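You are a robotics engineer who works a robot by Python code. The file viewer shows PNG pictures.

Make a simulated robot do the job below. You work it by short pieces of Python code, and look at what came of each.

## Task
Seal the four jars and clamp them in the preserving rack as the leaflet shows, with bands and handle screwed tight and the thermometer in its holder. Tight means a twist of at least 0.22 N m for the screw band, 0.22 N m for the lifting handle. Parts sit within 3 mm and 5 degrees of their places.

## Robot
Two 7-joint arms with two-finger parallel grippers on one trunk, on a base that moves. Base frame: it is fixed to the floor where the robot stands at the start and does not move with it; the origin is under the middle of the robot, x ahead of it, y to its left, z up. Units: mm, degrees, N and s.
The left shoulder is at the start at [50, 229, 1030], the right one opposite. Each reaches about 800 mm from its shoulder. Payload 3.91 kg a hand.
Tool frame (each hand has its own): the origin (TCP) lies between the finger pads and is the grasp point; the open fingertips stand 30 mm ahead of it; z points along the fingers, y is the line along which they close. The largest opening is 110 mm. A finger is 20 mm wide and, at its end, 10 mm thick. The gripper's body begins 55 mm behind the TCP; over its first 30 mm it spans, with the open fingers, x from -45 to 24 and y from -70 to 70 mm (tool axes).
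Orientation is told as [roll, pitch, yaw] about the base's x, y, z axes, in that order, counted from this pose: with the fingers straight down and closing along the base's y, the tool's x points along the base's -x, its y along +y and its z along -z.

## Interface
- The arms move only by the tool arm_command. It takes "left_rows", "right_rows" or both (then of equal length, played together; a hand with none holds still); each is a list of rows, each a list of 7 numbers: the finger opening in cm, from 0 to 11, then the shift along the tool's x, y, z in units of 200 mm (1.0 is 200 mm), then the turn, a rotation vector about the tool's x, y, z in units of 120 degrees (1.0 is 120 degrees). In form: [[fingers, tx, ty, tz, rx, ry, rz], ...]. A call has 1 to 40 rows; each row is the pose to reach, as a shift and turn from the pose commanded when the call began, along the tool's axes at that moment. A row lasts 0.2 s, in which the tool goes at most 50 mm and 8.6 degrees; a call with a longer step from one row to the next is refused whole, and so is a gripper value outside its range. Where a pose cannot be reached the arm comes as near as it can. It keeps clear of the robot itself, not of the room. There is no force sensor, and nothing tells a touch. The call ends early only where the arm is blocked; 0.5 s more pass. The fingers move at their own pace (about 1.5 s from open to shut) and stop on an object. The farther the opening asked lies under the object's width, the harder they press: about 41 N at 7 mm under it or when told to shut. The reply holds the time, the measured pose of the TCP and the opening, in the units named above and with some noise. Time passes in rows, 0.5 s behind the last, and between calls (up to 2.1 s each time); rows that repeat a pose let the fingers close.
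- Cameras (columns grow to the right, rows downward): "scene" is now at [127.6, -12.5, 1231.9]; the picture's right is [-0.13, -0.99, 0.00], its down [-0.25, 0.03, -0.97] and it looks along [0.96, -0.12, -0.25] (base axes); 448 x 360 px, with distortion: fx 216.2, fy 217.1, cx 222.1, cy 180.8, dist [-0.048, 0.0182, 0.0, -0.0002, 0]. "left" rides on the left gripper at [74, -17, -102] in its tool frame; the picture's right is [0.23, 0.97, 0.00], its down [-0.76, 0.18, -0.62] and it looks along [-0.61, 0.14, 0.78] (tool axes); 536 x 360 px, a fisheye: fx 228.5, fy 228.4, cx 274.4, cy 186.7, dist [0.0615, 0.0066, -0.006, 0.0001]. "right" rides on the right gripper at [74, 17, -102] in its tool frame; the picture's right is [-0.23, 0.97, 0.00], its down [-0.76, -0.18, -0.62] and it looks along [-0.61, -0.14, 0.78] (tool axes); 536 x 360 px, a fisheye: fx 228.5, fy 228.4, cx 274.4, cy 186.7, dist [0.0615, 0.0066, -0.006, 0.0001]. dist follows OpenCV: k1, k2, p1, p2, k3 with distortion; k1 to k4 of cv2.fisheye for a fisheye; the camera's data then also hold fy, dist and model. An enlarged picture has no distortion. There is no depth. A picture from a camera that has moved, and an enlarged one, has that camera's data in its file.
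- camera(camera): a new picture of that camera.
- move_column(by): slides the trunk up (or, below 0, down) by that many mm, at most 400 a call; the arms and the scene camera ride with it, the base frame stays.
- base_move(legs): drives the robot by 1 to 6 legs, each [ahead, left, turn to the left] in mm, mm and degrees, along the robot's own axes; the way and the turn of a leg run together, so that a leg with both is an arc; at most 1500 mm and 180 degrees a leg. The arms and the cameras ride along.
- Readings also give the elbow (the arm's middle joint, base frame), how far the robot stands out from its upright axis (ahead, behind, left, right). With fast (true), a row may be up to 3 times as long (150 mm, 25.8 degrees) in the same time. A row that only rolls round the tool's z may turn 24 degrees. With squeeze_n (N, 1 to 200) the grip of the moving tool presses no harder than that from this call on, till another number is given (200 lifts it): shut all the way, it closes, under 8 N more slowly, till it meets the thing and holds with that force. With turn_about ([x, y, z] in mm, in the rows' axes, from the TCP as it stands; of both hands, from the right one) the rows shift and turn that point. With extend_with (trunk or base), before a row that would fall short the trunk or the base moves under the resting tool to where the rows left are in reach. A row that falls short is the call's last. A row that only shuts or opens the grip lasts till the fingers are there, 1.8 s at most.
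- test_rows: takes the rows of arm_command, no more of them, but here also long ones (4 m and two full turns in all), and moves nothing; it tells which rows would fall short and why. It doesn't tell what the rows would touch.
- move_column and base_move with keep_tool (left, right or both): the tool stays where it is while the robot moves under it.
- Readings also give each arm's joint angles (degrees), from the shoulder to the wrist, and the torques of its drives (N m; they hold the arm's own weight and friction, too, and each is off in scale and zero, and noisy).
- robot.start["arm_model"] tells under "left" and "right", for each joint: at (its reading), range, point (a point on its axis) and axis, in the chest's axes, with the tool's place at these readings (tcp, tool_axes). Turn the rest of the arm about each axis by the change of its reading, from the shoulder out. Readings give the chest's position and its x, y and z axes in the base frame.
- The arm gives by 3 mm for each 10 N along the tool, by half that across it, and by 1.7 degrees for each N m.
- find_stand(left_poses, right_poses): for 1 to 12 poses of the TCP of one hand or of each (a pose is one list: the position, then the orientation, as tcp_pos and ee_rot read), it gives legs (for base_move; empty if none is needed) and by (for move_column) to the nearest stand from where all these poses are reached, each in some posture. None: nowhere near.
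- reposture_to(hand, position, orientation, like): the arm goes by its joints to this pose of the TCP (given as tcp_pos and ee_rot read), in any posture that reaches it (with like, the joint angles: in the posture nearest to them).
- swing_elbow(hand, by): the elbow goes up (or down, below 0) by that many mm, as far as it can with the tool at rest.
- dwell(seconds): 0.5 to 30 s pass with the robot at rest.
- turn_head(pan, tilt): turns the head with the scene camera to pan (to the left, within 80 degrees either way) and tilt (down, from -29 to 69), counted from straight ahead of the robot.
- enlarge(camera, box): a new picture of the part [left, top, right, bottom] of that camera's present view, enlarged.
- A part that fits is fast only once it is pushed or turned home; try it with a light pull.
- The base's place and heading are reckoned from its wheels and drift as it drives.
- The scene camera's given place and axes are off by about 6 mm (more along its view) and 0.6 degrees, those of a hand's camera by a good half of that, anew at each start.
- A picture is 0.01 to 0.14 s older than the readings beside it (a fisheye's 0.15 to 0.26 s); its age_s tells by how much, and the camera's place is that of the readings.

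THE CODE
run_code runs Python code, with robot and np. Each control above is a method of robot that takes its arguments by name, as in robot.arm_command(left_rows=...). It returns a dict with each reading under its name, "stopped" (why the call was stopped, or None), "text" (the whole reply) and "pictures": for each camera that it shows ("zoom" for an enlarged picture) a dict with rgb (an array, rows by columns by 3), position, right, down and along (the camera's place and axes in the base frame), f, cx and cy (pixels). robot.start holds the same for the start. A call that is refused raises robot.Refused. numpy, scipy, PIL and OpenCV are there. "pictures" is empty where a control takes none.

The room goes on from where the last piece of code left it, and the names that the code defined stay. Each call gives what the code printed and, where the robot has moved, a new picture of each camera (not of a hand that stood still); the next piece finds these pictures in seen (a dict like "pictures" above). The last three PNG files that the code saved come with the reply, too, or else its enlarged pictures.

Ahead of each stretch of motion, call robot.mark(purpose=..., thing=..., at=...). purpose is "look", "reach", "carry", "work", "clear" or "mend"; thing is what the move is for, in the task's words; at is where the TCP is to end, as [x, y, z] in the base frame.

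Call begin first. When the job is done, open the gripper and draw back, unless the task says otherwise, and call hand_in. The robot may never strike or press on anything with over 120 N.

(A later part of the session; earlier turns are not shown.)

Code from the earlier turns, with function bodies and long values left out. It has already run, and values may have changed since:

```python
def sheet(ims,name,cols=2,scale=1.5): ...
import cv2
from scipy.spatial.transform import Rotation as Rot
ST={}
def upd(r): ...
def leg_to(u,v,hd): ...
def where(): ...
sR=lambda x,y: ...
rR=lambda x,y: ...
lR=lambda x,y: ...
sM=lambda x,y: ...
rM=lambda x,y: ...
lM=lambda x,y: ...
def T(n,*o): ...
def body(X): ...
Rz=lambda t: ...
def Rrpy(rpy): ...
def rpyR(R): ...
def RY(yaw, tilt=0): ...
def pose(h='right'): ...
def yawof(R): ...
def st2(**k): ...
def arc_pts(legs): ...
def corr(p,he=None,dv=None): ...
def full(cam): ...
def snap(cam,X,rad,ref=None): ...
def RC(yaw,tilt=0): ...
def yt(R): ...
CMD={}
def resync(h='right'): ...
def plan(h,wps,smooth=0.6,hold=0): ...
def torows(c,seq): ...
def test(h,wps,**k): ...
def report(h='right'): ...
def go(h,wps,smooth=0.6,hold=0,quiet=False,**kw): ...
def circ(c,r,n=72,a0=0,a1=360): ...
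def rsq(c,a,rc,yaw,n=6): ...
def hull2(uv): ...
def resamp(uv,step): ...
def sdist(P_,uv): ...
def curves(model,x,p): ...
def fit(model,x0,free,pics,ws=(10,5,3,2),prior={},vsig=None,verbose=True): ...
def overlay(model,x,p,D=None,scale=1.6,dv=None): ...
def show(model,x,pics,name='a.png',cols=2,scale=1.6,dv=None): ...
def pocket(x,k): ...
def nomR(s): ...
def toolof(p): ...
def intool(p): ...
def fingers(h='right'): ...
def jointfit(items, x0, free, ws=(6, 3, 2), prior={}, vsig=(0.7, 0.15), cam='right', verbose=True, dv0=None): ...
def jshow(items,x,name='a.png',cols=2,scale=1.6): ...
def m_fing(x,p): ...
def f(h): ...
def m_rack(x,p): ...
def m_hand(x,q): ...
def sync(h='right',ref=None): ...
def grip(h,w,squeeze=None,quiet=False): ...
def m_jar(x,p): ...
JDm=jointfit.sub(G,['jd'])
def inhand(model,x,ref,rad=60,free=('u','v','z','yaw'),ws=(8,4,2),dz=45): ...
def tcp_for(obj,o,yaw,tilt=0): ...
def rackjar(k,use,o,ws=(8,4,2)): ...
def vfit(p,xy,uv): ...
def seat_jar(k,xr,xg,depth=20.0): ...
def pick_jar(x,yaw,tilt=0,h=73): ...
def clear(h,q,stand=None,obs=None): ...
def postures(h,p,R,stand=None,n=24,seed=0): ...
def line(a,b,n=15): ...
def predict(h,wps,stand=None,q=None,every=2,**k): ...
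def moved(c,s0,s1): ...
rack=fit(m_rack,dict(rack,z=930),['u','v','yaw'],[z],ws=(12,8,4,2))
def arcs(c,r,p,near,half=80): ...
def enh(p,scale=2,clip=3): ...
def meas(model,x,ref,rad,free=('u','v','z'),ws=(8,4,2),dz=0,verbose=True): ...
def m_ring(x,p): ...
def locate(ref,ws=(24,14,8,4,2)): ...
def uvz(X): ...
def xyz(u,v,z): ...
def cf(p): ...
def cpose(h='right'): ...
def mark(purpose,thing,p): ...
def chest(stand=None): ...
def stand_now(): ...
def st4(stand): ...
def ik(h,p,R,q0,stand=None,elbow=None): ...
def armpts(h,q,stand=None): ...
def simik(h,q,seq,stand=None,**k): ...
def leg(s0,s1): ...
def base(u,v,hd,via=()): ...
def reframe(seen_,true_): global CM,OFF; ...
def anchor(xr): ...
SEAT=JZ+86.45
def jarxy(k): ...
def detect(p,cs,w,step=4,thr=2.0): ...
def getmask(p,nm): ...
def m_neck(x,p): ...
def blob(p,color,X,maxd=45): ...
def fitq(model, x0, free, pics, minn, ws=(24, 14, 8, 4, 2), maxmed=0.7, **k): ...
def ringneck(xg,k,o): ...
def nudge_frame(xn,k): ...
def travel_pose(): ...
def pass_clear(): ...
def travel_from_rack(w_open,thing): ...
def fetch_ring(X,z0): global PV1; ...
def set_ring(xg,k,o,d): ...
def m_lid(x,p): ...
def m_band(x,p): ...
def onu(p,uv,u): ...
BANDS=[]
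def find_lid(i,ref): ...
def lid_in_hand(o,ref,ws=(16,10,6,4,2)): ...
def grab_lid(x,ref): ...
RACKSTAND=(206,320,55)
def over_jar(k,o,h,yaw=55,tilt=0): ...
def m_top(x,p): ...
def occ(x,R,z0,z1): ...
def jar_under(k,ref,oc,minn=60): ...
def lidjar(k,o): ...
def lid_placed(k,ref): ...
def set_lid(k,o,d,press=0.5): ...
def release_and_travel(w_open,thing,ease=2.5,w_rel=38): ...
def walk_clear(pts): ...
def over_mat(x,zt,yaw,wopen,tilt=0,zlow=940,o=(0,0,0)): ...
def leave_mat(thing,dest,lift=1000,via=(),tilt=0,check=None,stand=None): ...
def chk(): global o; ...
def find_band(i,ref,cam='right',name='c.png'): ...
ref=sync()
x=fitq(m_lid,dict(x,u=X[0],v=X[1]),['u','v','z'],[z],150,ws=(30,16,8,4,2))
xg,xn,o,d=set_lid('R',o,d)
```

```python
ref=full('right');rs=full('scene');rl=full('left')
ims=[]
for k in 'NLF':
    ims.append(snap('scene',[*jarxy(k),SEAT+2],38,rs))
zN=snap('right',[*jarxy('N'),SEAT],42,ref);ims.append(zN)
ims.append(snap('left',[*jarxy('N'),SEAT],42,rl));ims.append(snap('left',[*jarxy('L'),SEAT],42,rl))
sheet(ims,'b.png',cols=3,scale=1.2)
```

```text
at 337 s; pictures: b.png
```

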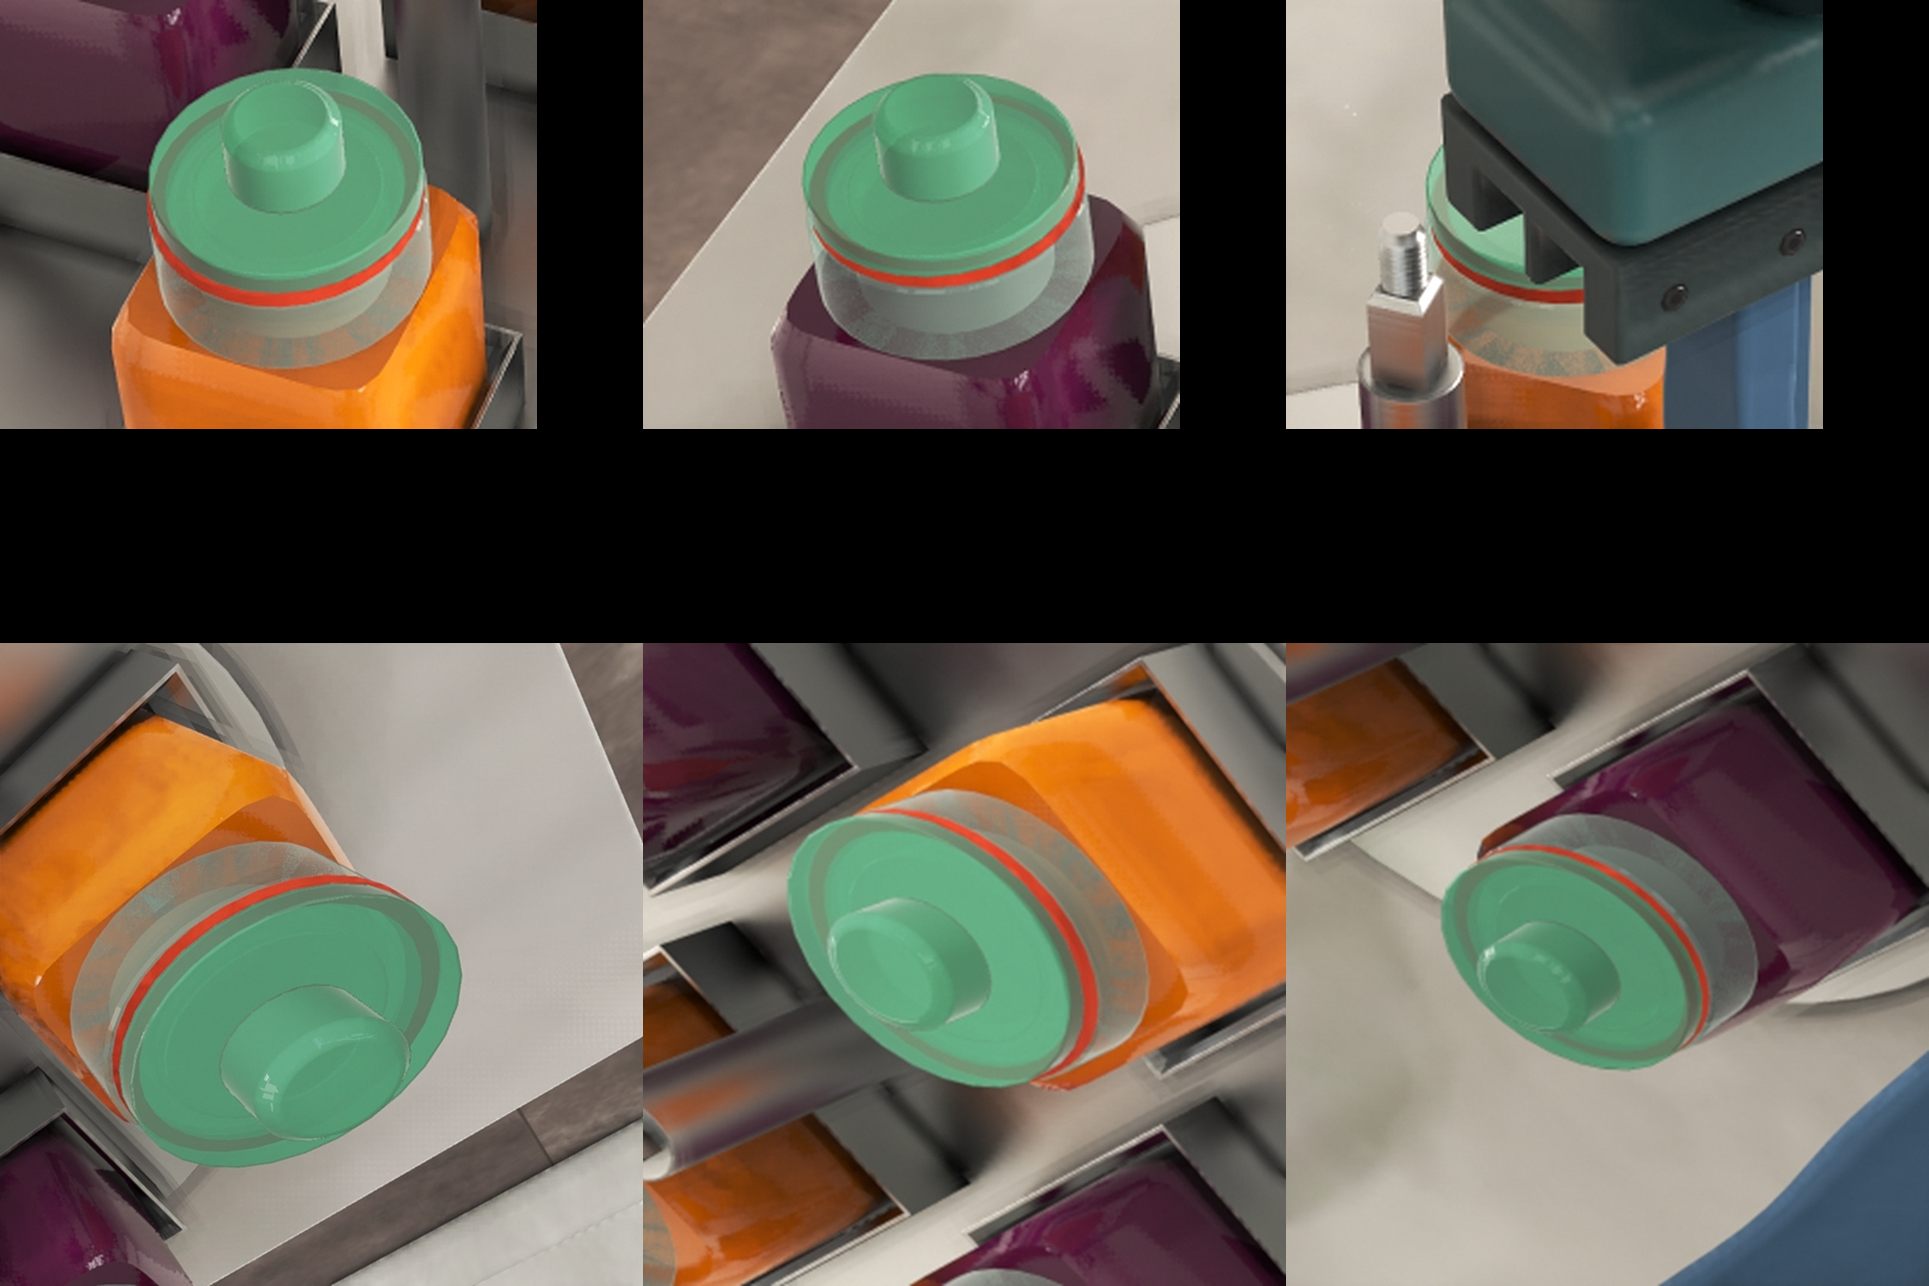

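```python
def release_and_travel(w_open,thing,ease=2.5,w_rel=38,yaw=None,T=0.6):
    c=CMD['right']['p'].copy();tp,yw=travel_pose()
    mark('clear',thing,tp)
    go('right',[dict(p=c+[0,0,ease],w=w_rel,T=T)],smooth=0.2,quiet=True)
    c=CMD['right']['p'].copy();y0=CMD['right']['yaw'];yaw=yw if yaw is None else yaw
    w=[dict(p=c+[0,0,26],v=90),dict(p=[c[0],c[1],1104],v=110,yaw=y0+np.clip(yaw-y0,-15,15)),dict(p=tp,yaw=yaw,tilt=0,w=w_open)]
    predict('right',w);go('right',w,quiet=True)
    if pass_clear()<45:
        upd(robot.swing_elbow(hand='right',by=50));assert pass_clear()>45
release_and_travel(74,'lid on the right jar',yaw=85)
mark('reach','first screw band',[*BANDS[3],941])
base(208,-520,57)
ref=sync()
ims=[]
for i,cam in [(1,'scene'),(2,'scene'),(3,'scene')]:
    try:
        xb,p=find_band(i,ref,cam);ims.append(overlay(m_band,xb,p,scale=1))
    except Exception as e: print(i,cam,e)
sheet(ims,'c.png',cols=3,scale=1)
```

```text
rows 10 min clearance [ 48 252] at row [0 2] max err 0.0 end q [ 92.4  50.8 -86.5 113.9  93.5 -94.3  32.9] end clear [ 95 312]
clearance on the walk [59 57]
stand [ 209.4 -517.1   56.9] 
actual-cmd [-0.25, -2.03, -1.0] [-0.06, 0.04, -0.28]
blob (np.float64(7.134296125136615), array([1094.7, -481.6,  922. ]), 46.38454055786133)
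  fit {'u': 1098.94, 'v': -481.58} inliers 325 med 0.21
reach 681 drift [-0.2, 5.6]
blob (np.float64(7.763529273189095), array([1068.3, -564.8,  922. ]), 46.117618560791016)
  fit {'u': 1072.3, 'v': -565.2} inliers 339 med 0.23
reach 645 drift [0.3, 6.4]
blob (np.float64(7.766571322549478), array([ 969.1, -611.1,  922. ]), 44.12553787231445)
  fit {'u': 972.59, 'v': -611.31} inliers 362 med 0.2
reach 544 drift [0.8, 7.1]
at 346 s; pictures: scene, right, left, c.png
```

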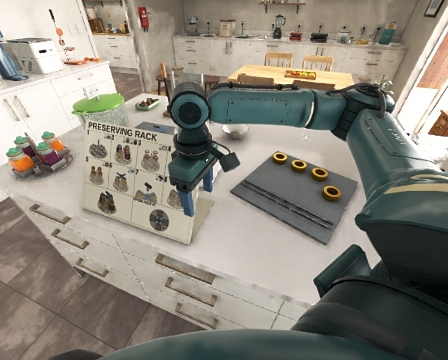

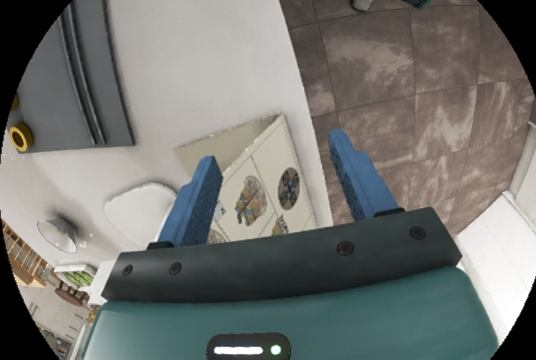

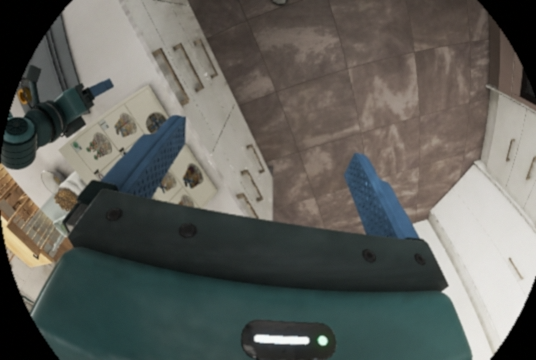

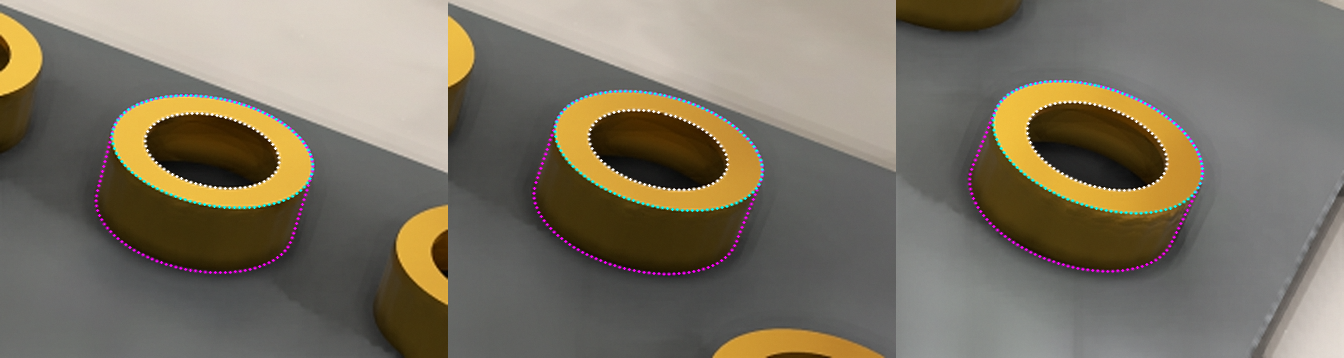

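```python
x=dict(xb,u=xb['u']-4,v=xb['v']+1)
def over_mat(x,zt,yaw,wopen,tilt=0,zlow=940,o=(0,0,0)):
    c=CMD['right']['p'];T=tcp_for([x['u'],x['v'],zt],np.array(o),yaw,tilt);y0=CMD['right']['yaw']
    w=[dict(p=[c[0]+45,min(-375,c[1]-80),1125],yaw=y0+np.clip((yaw-y0)*.25,-22,22)),dict(p=[T[0]-60,min(T[1],-400),1050],yaw=yaw-np.clip((yaw-y0)*.15,-20,20),tilt=tilt,w=wopen),dict(p=T+[0,0,30],v=150,yaw=yaw),dict(p=T,v=90)]
    oo=predict('right',w);assert min(min(clear('right',q)) for q,e in oo)>30
    n,txt=test('right',w+[dict(p=[T[0],T[1],zlow])]);print(txt);assert 'every row' in txt
    go('right',w)
over_mat(x,978,150,74,zlow=938)
ref=sync();z=snap('right',[x['u'],x['v'],920],46,ref)
x=fitq(m_band,x,['u','v','z'],[z],150,ws=(30,16,8,4,2));show(m_band,x,[z],cols=1)
```

```text
rows 19 min clearance [ 87 237] at row [1 0] max err 0.0 end q [  77.1   84.5 -100.8   58.2  101.9  -69.4 -121.5] end clear [367 356]
every row is in reach
t=350.6 right tcp [ 969.  -612.3  981.7] err [ 0.4 -1.9  3.7] rot err [-0.01, -0.22, -0.1] w 73.7 elbow [ 710.1 -729.2 1271. ] chest z 1284.2
  q [  77.1   84.9 -100.4   58.4  101.6  -69.7 -121.4] tau [4.88, 3.62, 4.7, -2.0, 0.02, 0.08, 0.17] 
actual-cmd [0.43, -1.19, 4.19] [0.01, 0.07, -0.11]
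  fit {'u': 966.91, 'v': -610.0, 'z': 905.14} inliers 587 med 0.16
at 351 s; pictures: scene, right, a.png
```

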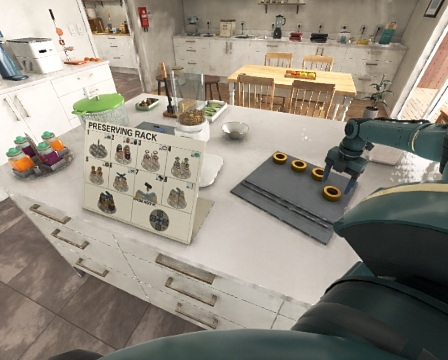

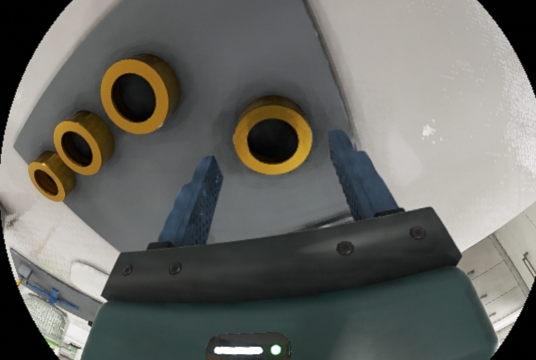

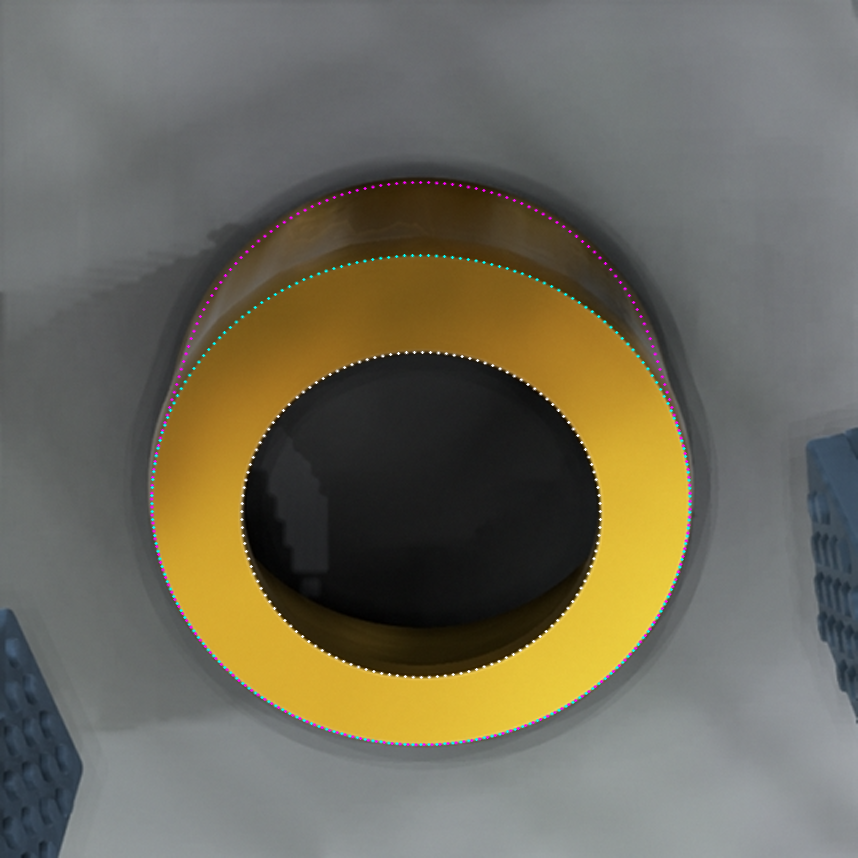

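```python
g=np.clip((z['rgb'].astype(float)/255)**0.5*255*1.15,0,255).astype(np.uint8)
def m_band2(x,p):
    c=lambda z:[x['u'],x['v'],x['z']+z]
    return [dict(X=np.vstack([circ(c(0),x['Rb']),circ(c(x['H']),x['R'])]),hull=True,thr=3),dict(X=circ(c(x['H']),x['R']),thr=6,col=(0,255,255)),dict(X=circ(c(x['H']),x['rh']),thr=6,col=(255,255,255)),dict(X=arcs(c(0),x['ri'],p,False,35),thr=2,col=(0,255,0))]
zz=dict(z,rgb=g)
x2=fit(m_band2,dict(x,Rb=29.3,ri=26.5),['u','v','Rb','H','ri','R','rh'],[zz],ws=(8,5,3,2),prior={'R':(28.95,.05)})
sheet([g,overlay(m_band2,x2,zz,scale=1)],'a.png',scale=1.8)
```

```text
u=966.78(0.09) v=-609.89(0.08) Rb=29.54(0.11) H=23.97(0.23) ri=27.19(0.14) R=28.98(0.04) rh=19.43(0.04) | n=725 med=0.08px
at 351 s; pictures: a.png
```

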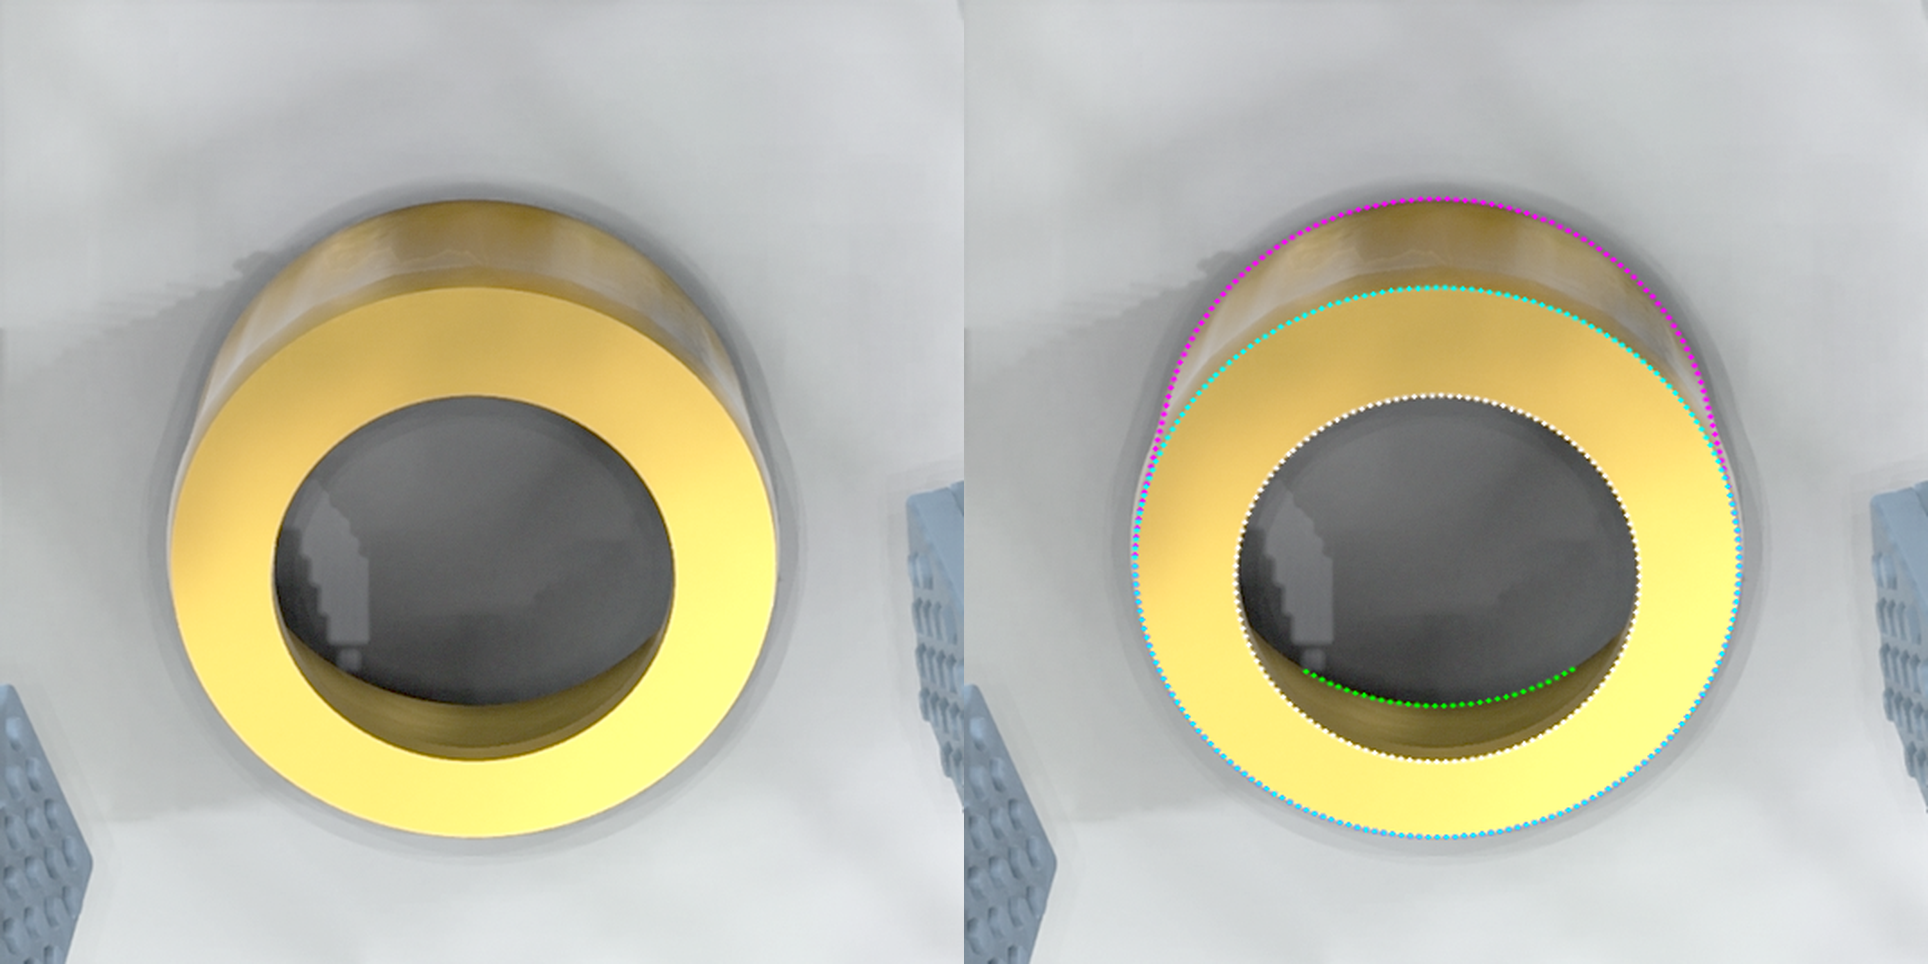

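```python
BD=dict(R=29.5,Rt=28.96,H=24.0,rh=19.42,bb=0.0)
def m_band(x,p):
    c=lambda z:[x['u'],x['v'],x['z']+z];mk=p.get('masks',('blue',))
    fs=[np.vstack([circ(c(0),x['R']),circ(c(x['H']-1.0),x['R']),circ(c(x['H']),x['Rt'])]),circ(c(x['H']),x['Rt']),circ(c(x['H']),x['rh'])]
    if 'rx' in x:
        R=Rot.from_rotvec(np.radians([x['rx'],x['ry'],0])).as_matrix();fs=[(f-c(0))@R.T+c(0) for f in fs]
    return [dict(X=fs[0],hull=True,thr=4,mask=mk,kind='edge' if p.get('side',True) else 'none'),dict(X=fs[1],thr=6,col=(0,255,255),mask=mk),dict(X=fs[2],thr=6,col=(255,255,255),mask=mk)]
x=fitq(m_band,dict(BD,u=x['u'],v=x['v'],z=x['z']),['u','v','z'],[z],150,ws=(8,6,4,2))
def band_in_hand(o,ref,ws=(16,10,6,4,2),quiet=False):
    p,R=toolof(ref);c=p+R@o;z=snap('right',c+[0,0,12],46,ref)
    x=fitq(m_band,dict(BD,u=c[0],v=c[1],z=c[2]),['u','v','z'],[z],200,ws=ws);o=R.T@(np.array([x['u'],x['v'],x['z']])-p)
    x2=fit(m_band,dict(x,rx=0,ry=0),['u','v','z','rx','ry'],[z],ws=(3,2),verbose=False)
    print('  band in tool',np.round(o,2).tolist(),'tilt',round(x2['rx'],1),round(x2['ry'],1));return x,o,z
def grab_band(x,ref,o0=np.array([0,0,35.0]),w=56.3):
    p,R=toolof(ref);o=R.T@(np.array([x['u'],x['v'],x['z']])-p);e=o-o0;assert np.linalg.norm(e)<60
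    c=CMD['right']['p'];dd=CMD['right']['R']@e
    go('right',[dict(p=c+[dd[0],dd[1],-10],v=45),dict(p=c+dd,v=55)],smooth=0.3,quiet=True)
    grip('right',w);ref=sync();assert 56<ST['right_width']<60.5
    x,o,z=band_in_hand(o0,ref);show(m_band,x,[z],cols=1);return x,o
xg,o=grab_band(x,ref)
```

```text
fit {'u': 966.81, 'v': -609.92, 'z': 905.18} inliers 624 med 0.09
t=352.7 right tcp [ 967.4 -609.7  939.5] err [ 0.6  0.2 -0.7] rot err [-0.05, -0.28, 0.01] w 59.1 elbow [ 715.1 -714.4 1262. ] chest z 1284.2
  q [  70.5   81.3 -102.1   54.7  106.9  -63.  -123.3] tau [5.05, 4.87, 4.03, -2.73, 0.02, 0.05, 0.14] 
actual-cmd [0.16, -0.55, -1.5] [0.03, -0.13, -0.06]
  fit {'u': 966.96, 'v': -610.35, 'z': 906.47} inliers 527 med 0.1
  band in tool [-0.13, -0.02, 32.22] tilt 0.0 -0.0
at 353 s; pictures: scene, right, a.png
```

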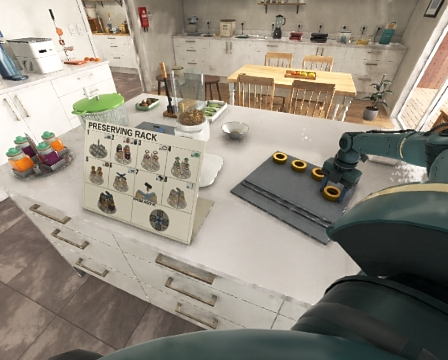

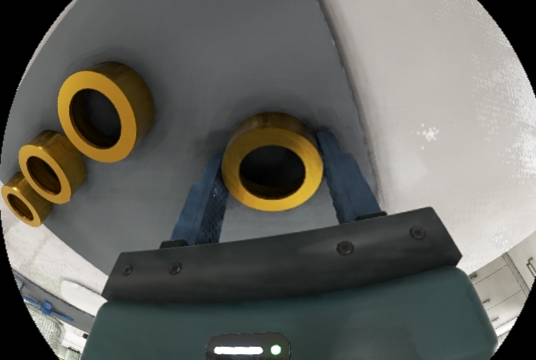

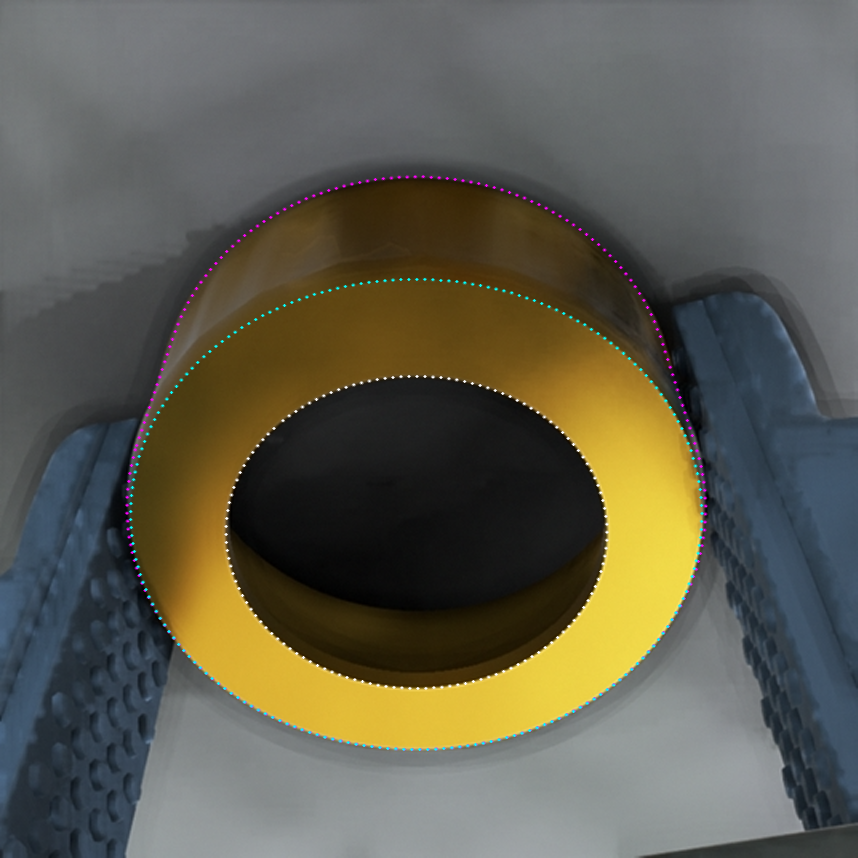

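```python
def leave_mat2(thing,dest,yaw,lift=1000,via=(),tilt=None,check=None,stand=None,first=0):
    mark('carry',thing,dest);stand=stand or RACKSTAND
    if first:
        go('right',[dict(p=CMD['right']['p']+[0,0,first],v=50)],smooth=0.2,quiet=True);check()
    c=CMD['right']['p'];tp,yw=travel_pose();y0=CMD['right']['yaw'];yaw=yaw+yw-55;tilt=CMD['right']['tilt'] if tilt is None else tilt
    w=[dict(p=[c[0],c[1],lift],v=90),dict(p=[(c[0]+640)/2+30,min(c[1],-385),1090],yaw=y0+(yaw-y0)*.35),dict(p=[tp[0]+30,min(-370,tp[1]-60),1130],yaw=y0+(yaw-y0)*.75,tilt=tilt),dict(p=tp,yaw=yaw)]
    oo=predict('right',w);assert min(min(clear('right',q)) for q,e in oo)>30
    n,txt=test('right',w);print(txt);assert 'every row' in txt
    go('right',w,quiet=True)
    if check: check()
    if walk_clear(list(via)+[stand])<42:
        upd(robot.swing_elbow(hand='right',by=50));assert walk_clear(list(via)+[stand])>42
    base(*stand,via=via)
    return sync()
def chkb():
    global o
    o_=o;_,o,_=band_in_hand(o,full('right'));assert np.linalg.norm(o-o_)<1.5
ref=leave_mat2('first screw band',[*jarxy('N'),1018],215,tilt=0,check=chkb,first=14)
xr,z=locate(ref);sheet([overlay(m_rack,xr,z,scale=1.5)],'a.png',cols=1,scale=1)
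```

```text
fit {'u': 966.31, 'v': -609.25, 'z': 922.0} inliers 485 med 0.1
  band in tool [-0.08, -0.03, 32.15] tilt 0.0 0.0
rows 21 min clearance [ 77 194] at row [18 20] max err 0.0 end q [ 89.   50.5 -82.  113.8  92.3 -96.9 -96.7] end clear [ 80 194]
every row is in reach
  fit {'u': 598.69, 'v': -280.56, 'z': 1098.58} inliers 543 med 0.15
  band in tool [0.03, 0.03, 31.98] tilt -0.0 0.3
walk clearance [[66, 64]]
stand [211.  334.9  54.2] 
actual-cmd [-3.42, -0.32, 0.63] [0.08, 0.21, 0.09]
u=720.05(0.11) v=586.18(0.12) yaw=1.32(0.09) | n=316 med=0.45px
at 363 s; pictures: scene, right, left, a.png
```

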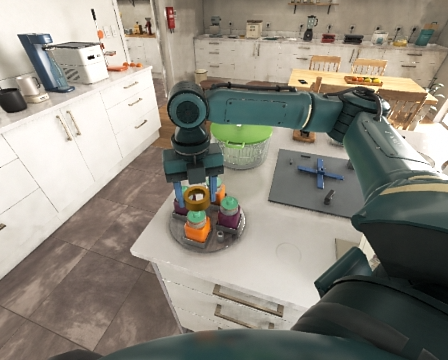

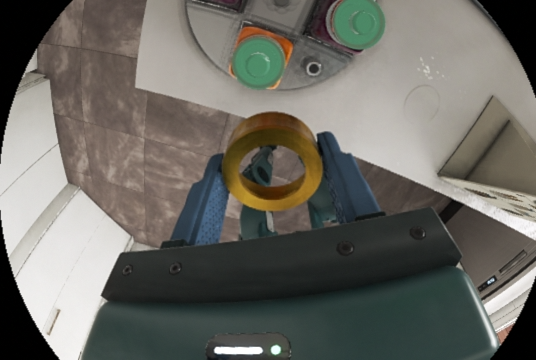

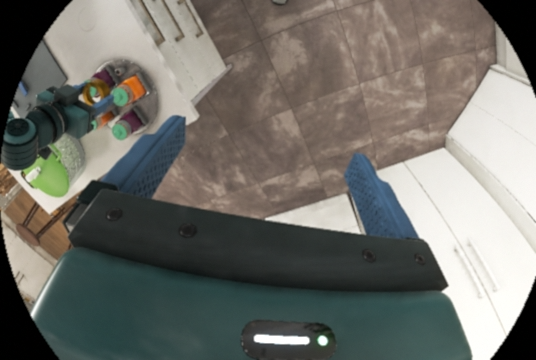

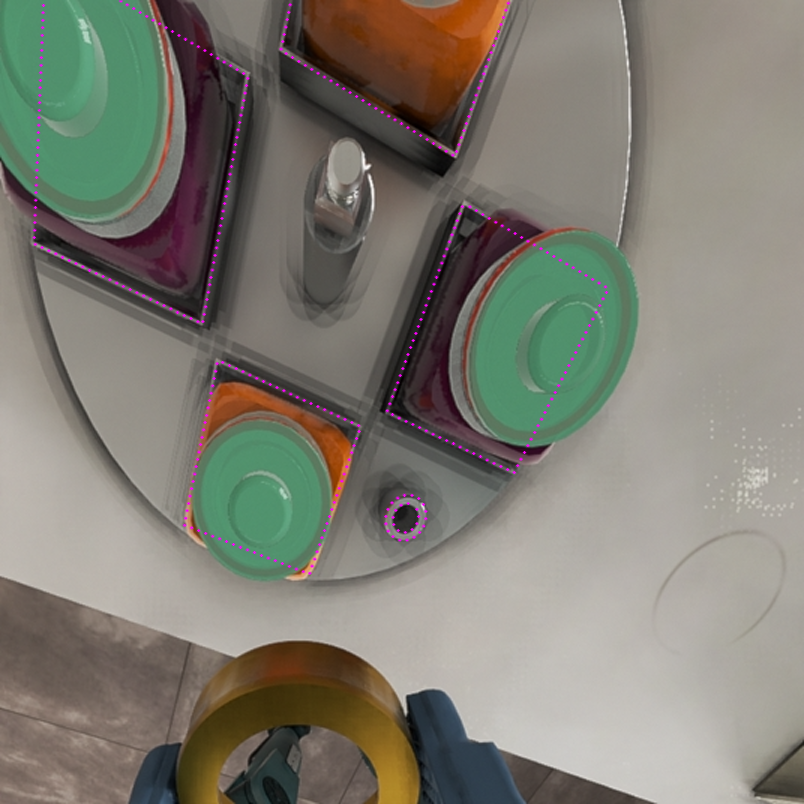

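```python
anchor(xr)
def over_jar2(k,o,h,yaw,tilt=0):
    tp=tcp_for([*jarxy(k),SEAT+h],o,yaw,tilt);y0=CMD['right']['yaw']
    w=[dict(p=[tp[0],tp[1],1122] if k in 'FL' else [tp[0],tp[1],1100],yaw=y0+(yaw-y0)*.7,tilt=tilt),dict(p=tp+[0,0,8],v=110,yaw=yaw),dict(p=tp,v=60)]
    predict('right',w);n,txt=test('right',w);print(txt);assert 'every row' in txt
    go('right',w)
def bandjar(k,o,name='a.png'):
    ref=sync();xg,o,z=band_in_hand(o,ref);xn,xr,z,zr=jar_under(k,ref,occ(xg,BD['R'],0,24))
    d=np.array([xg['u']-xn['u'],xg['v']-xn['v'],xg['z']-xn['z']-xn['hn']]);print('band - seat',np.round(d,2).tolist())
    s=snap('scene',[xg['u'],xg['v'],xg['z']],48)
    sheet([overlay(m_top,xn,z,scale=1.4),cv2.resize(s['rgb'],None,fx=2,fy=2,interpolation=cv2.INTER_CUBIC)],name,scale=1);bandjar.s=(s,z,zr,xr,ref);return xg,xn,o,d
over_jar2('N',o,28,265)
xg,xn,o,d=bandjar('N',o)
```

```text
reframed by [8.15, -11.18, -0.77] stand [215.9 330.6  53.5]
rows 11 min clearance [ 71 311] at row [9 0] max err 0.0 end q [  82.6   47.7  -87.8  103.3   84.4  -87.9 -155.9] end clear [ 71 324]
every row is in reach
t=366.6 right tcp [ 655.   570.4 1055.8] err [-0.5 -3.3  1.1] rot err [0.21, 0.08, -0.17] w 59.2 elbow [ 734.3  280.  1257.5] chest z 1285.4
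  q [  82.9   47.9  -87.7  103.6   84.6  -88.2 -155.7] tau [11.81, 1.02, 6.0, -0.15, 0.12, -0.04, 0.15] 
actual-cmd [1.48, -2.0, 2.13] [-0.03, 0.05, -0.13]
  fit {'u': 656.95, 'v': 571.63, 'z': 1024.64} inliers 500 med 0.21
  band in tool [-0.12, -0.04, 32.22] tilt 0.0 0.0
  fit {'u': 729.03, 'v': 572.84, 'z': 931.59, 'yaw': 0.51} inliers 242 med 0.22
  fit {'u': 656.04, 'v': 570.9, 'yaw': 0.77} inliers 148 med 0.2
u=656.04(0.06) v=570.90(0.08) z=909.88(0.22) yaw=0.77(0.35) | n=151 med=0.20px
  jar - pocket [0.93, -1.28]
band - seat [0.91, 0.73, 28.32]
at 367 s; pictures: scene, right, a.png
```

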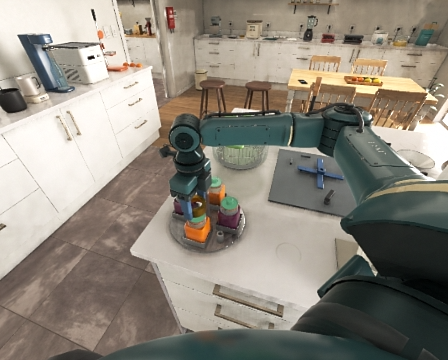

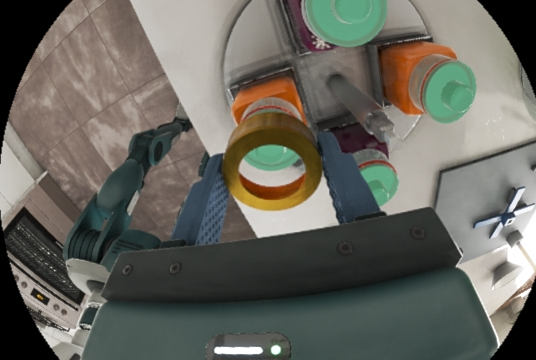

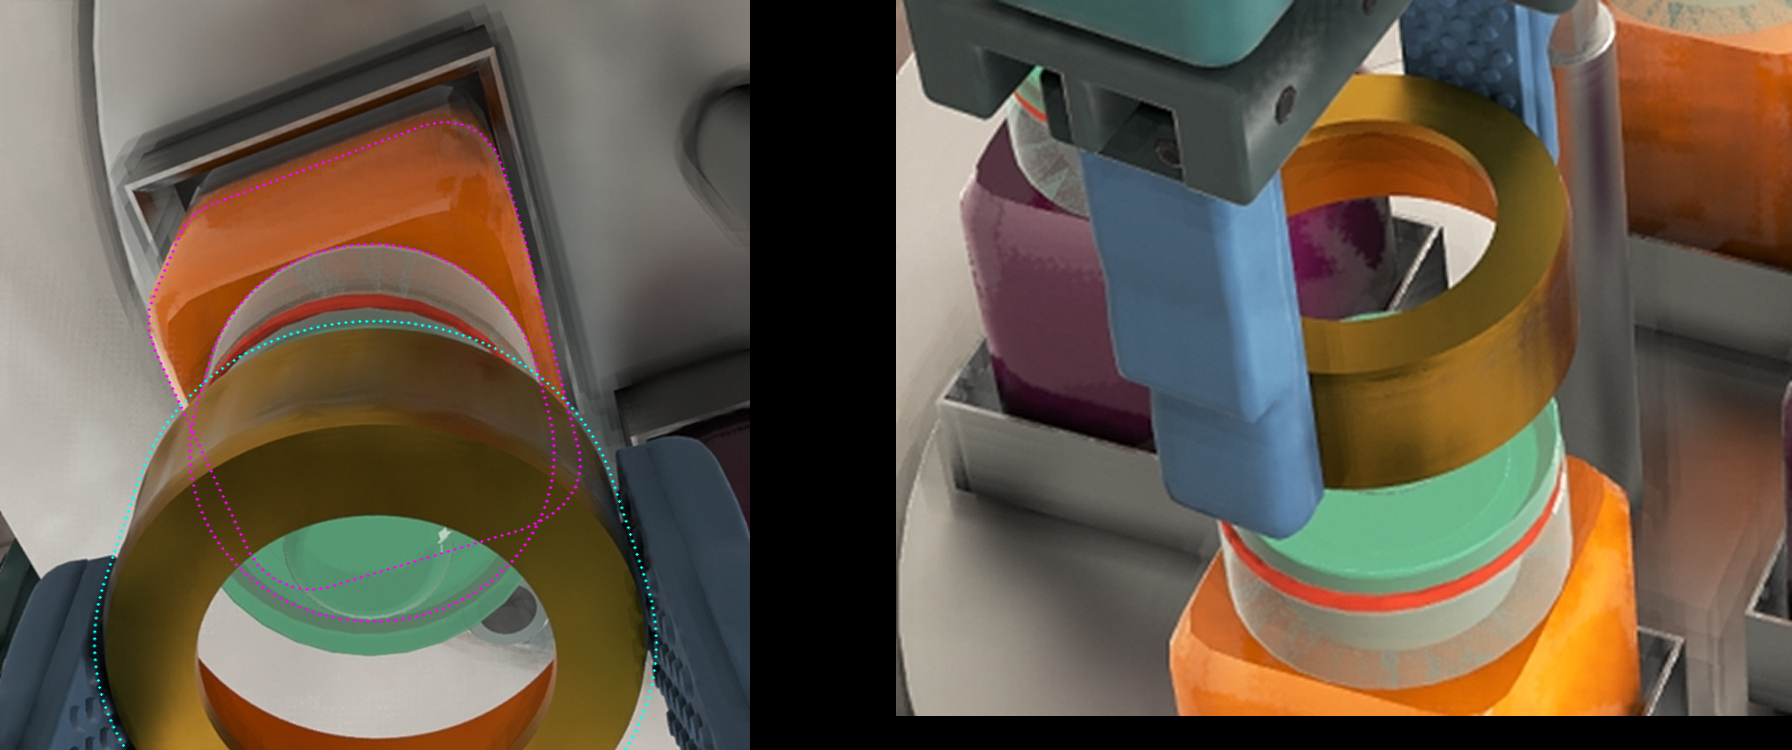

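```python
c=CMD['right']['p'].copy()
go('right',[dict(p=c-d+[0,0,11.5],v=35)],smooth=0.3)
xg,xn,o,d=bandjar('N',o)
```

```text
t=367.7 right tcp [ 654.3  571.2 1040.4] err [-1.9  0.1  0.4] rot err [0.24, 0.08, -0.03] w 59.2 elbow [ 731.1  280.5 1251.6] chest z 1285.4
  q [  81.1   47.7  -88.4  103.3   82.9  -86.5 -155.6] tau [11.01, 0.59, 5.62, -0.42, 0.02, 0.17, 0.14] 
actual-cmd [-0.48, 1.24, 0.85] [0.11, -0.01, -0.13]
  fit {'u': 655.55, 'v': 572.14, 'z': 1008.62} inliers 511 med 0.22
  band in tool [-0.19, -0.07, 32.27] tilt 0.1 0.0
  fit {'u': 728.47, 'v': 573.61, 'z': 930.14, 'yaw': 0.38} inliers 228 med 0.22
  fit {'u': 655.43, 'v': 571.78, 'yaw': 0.62} inliers 125 med 0.2
u=655.42(0.07) v=571.78(0.09) z=908.41(0.22) yaw=0.62(0.42) | n=135 med=0.20px
  jar - pocket [0.87, -1.34]
band - seat [0.12, 0.36, 13.76]
at 368 s; pictures: scene, right, a.png
```

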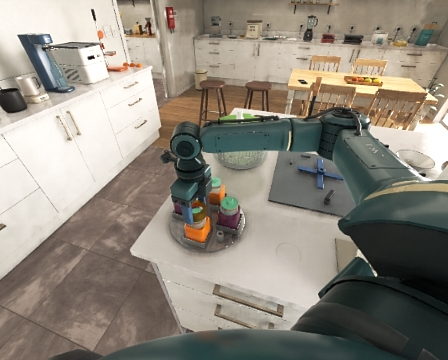

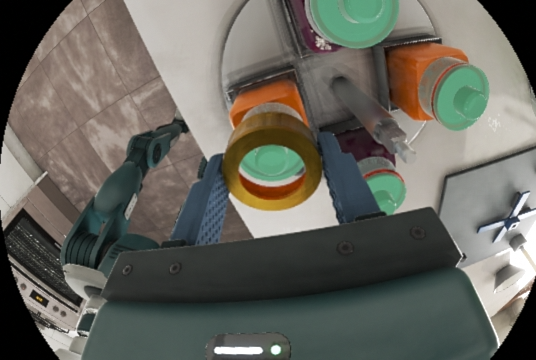

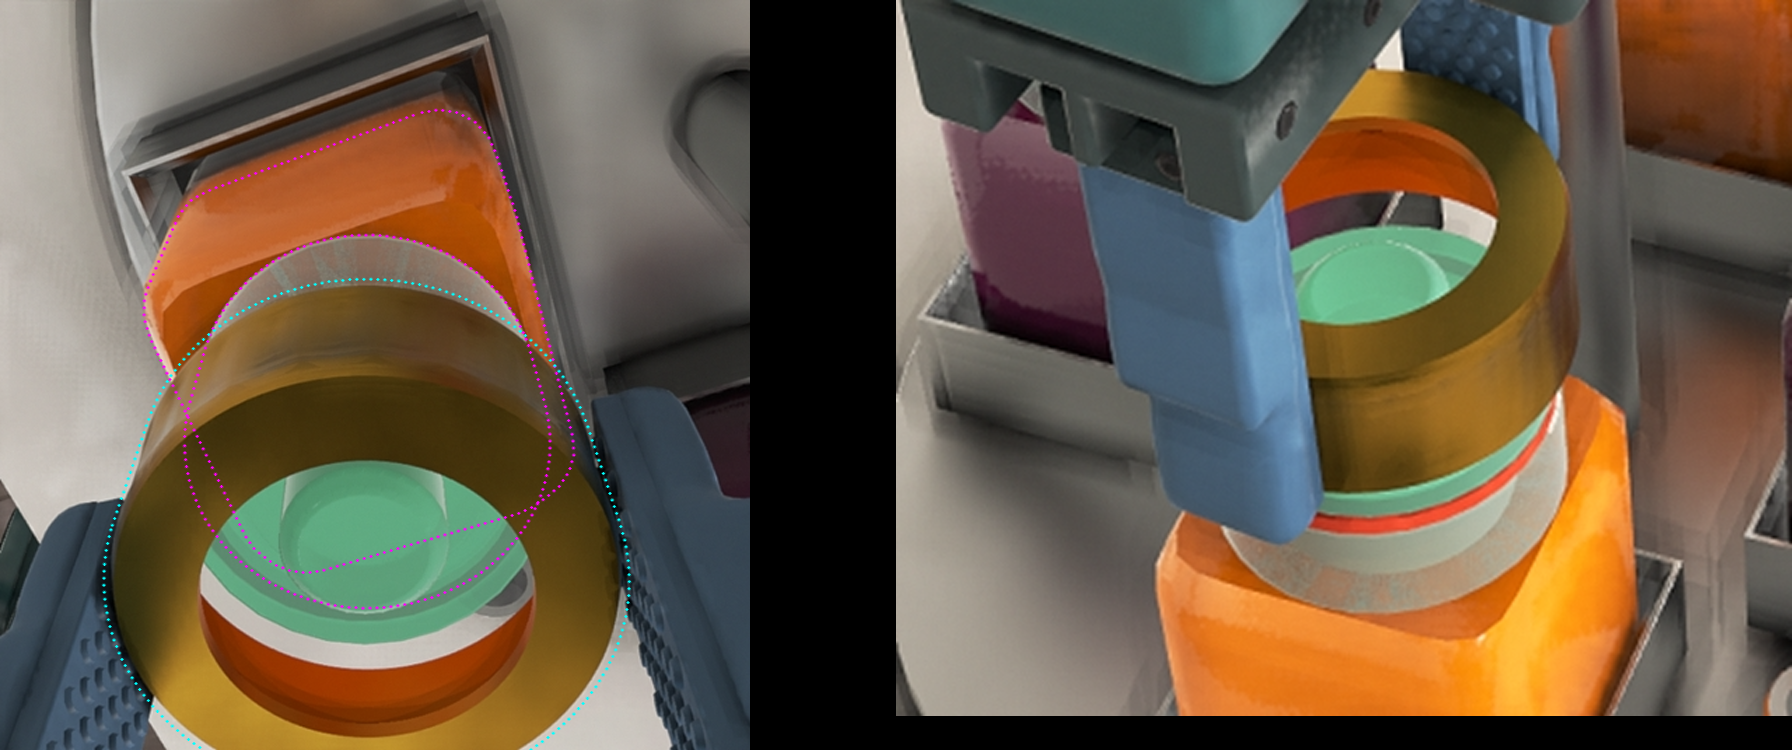

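```python
c=CMD['right']['p'].copy()
go('right',[dict(p=c-d+[0,0,-8],v=22)],smooth=0.3)
def band_state(k,o,name='a.png'):
    # band on the jar: the neck is hidden, so use rack + jar body
    ref=full('right');p,R=toolof(ref);xg,o,z=band_in_hand(o,ref);C=jarxy(k)
    zr=snap('right',[(rack['u']+C[0])/2,(rack['v']+C[1])/2,930],105,ref);zr['use']='RNLF'
    xr=fitq(m_rack,rack,['u','v','z','yaw'],[zr],70,ws=(16,10,6,3,2),maxmed=.9)
    zj=snap('right',[*C,SEAT-14],54,ref);zj['occ']=occ(xg,BD['R'],0,24)
    x0=dict(JDm,u=xg['u'],v=xg['v'],z=xr['z']-21.7,yaw=xr['yaw'])
    try: xa=fitq(m_top,x0,['yaw'],[zj],15,ws=(14,10,6,3,2),maxmed=2)
    except Exception: xa=x0
    h=xg['z']-(xr['z']+64.75)
    print('band over seat',round(h,2),'band - pocket',np.round(np.array([xg['u'],xg['v']])-pocket(xr,k),2).tolist(),'jar yaw - rack',round(xa['yaw']-xr['yaw'],2),'tool yaw - cmd',round((yt(R)[0]-CMD['right']['yaw']+180)%360-180,2))
    s=snap('scene',[xg['u'],xg['v'],xg['z']-8],56)
    sheet([overlay(m_top,xa,zj,scale=1.4),cv2.resize(s['rgb'],None,fx=2,fy=2,interpolation=cv2.INTER_CUBIC)],name,scale=1)
    return dict(xg=xg,o=o,xr=xr,xa=xa,h=h,s=s,ref=ref)
S=band_state('N',o)
```

```text
t=369.3 right tcp [ 654.4  571.6 1020. ] err [-1.1 -0.3  0.9] rot err [0.23, 0.08, 0.1] w 59.2 elbow [ 730.6  282.7 1243.3] chest z 1285.6
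  q [  79.    47.5  -89.1  102.6   81.1  -84.4 -155.9] tau [8.09, 1.45, 3.86, -0.4, -0.05, 0.14, 0.09] 
  fit {'u': 655.44, 'v': 571.26, 'z': 990.02} inliers 503 med 0.2
  band in tool [-0.21, -0.06, 32.21] tilt 0.3 0.0
  fit {'u': 728.58, 'v': 572.37, 'z': 929.65, 'yaw': 0.49} inliers 208 med 0.21
  fit {'yaw': 0.68} inliers 40 med 0.46
band over seat -4.39 band - pocket [0.78, -0.47] jar yaw - rack 0.19 tool yaw - cmd 0.14
at 369 s; pictures: scene, right, a.png
```

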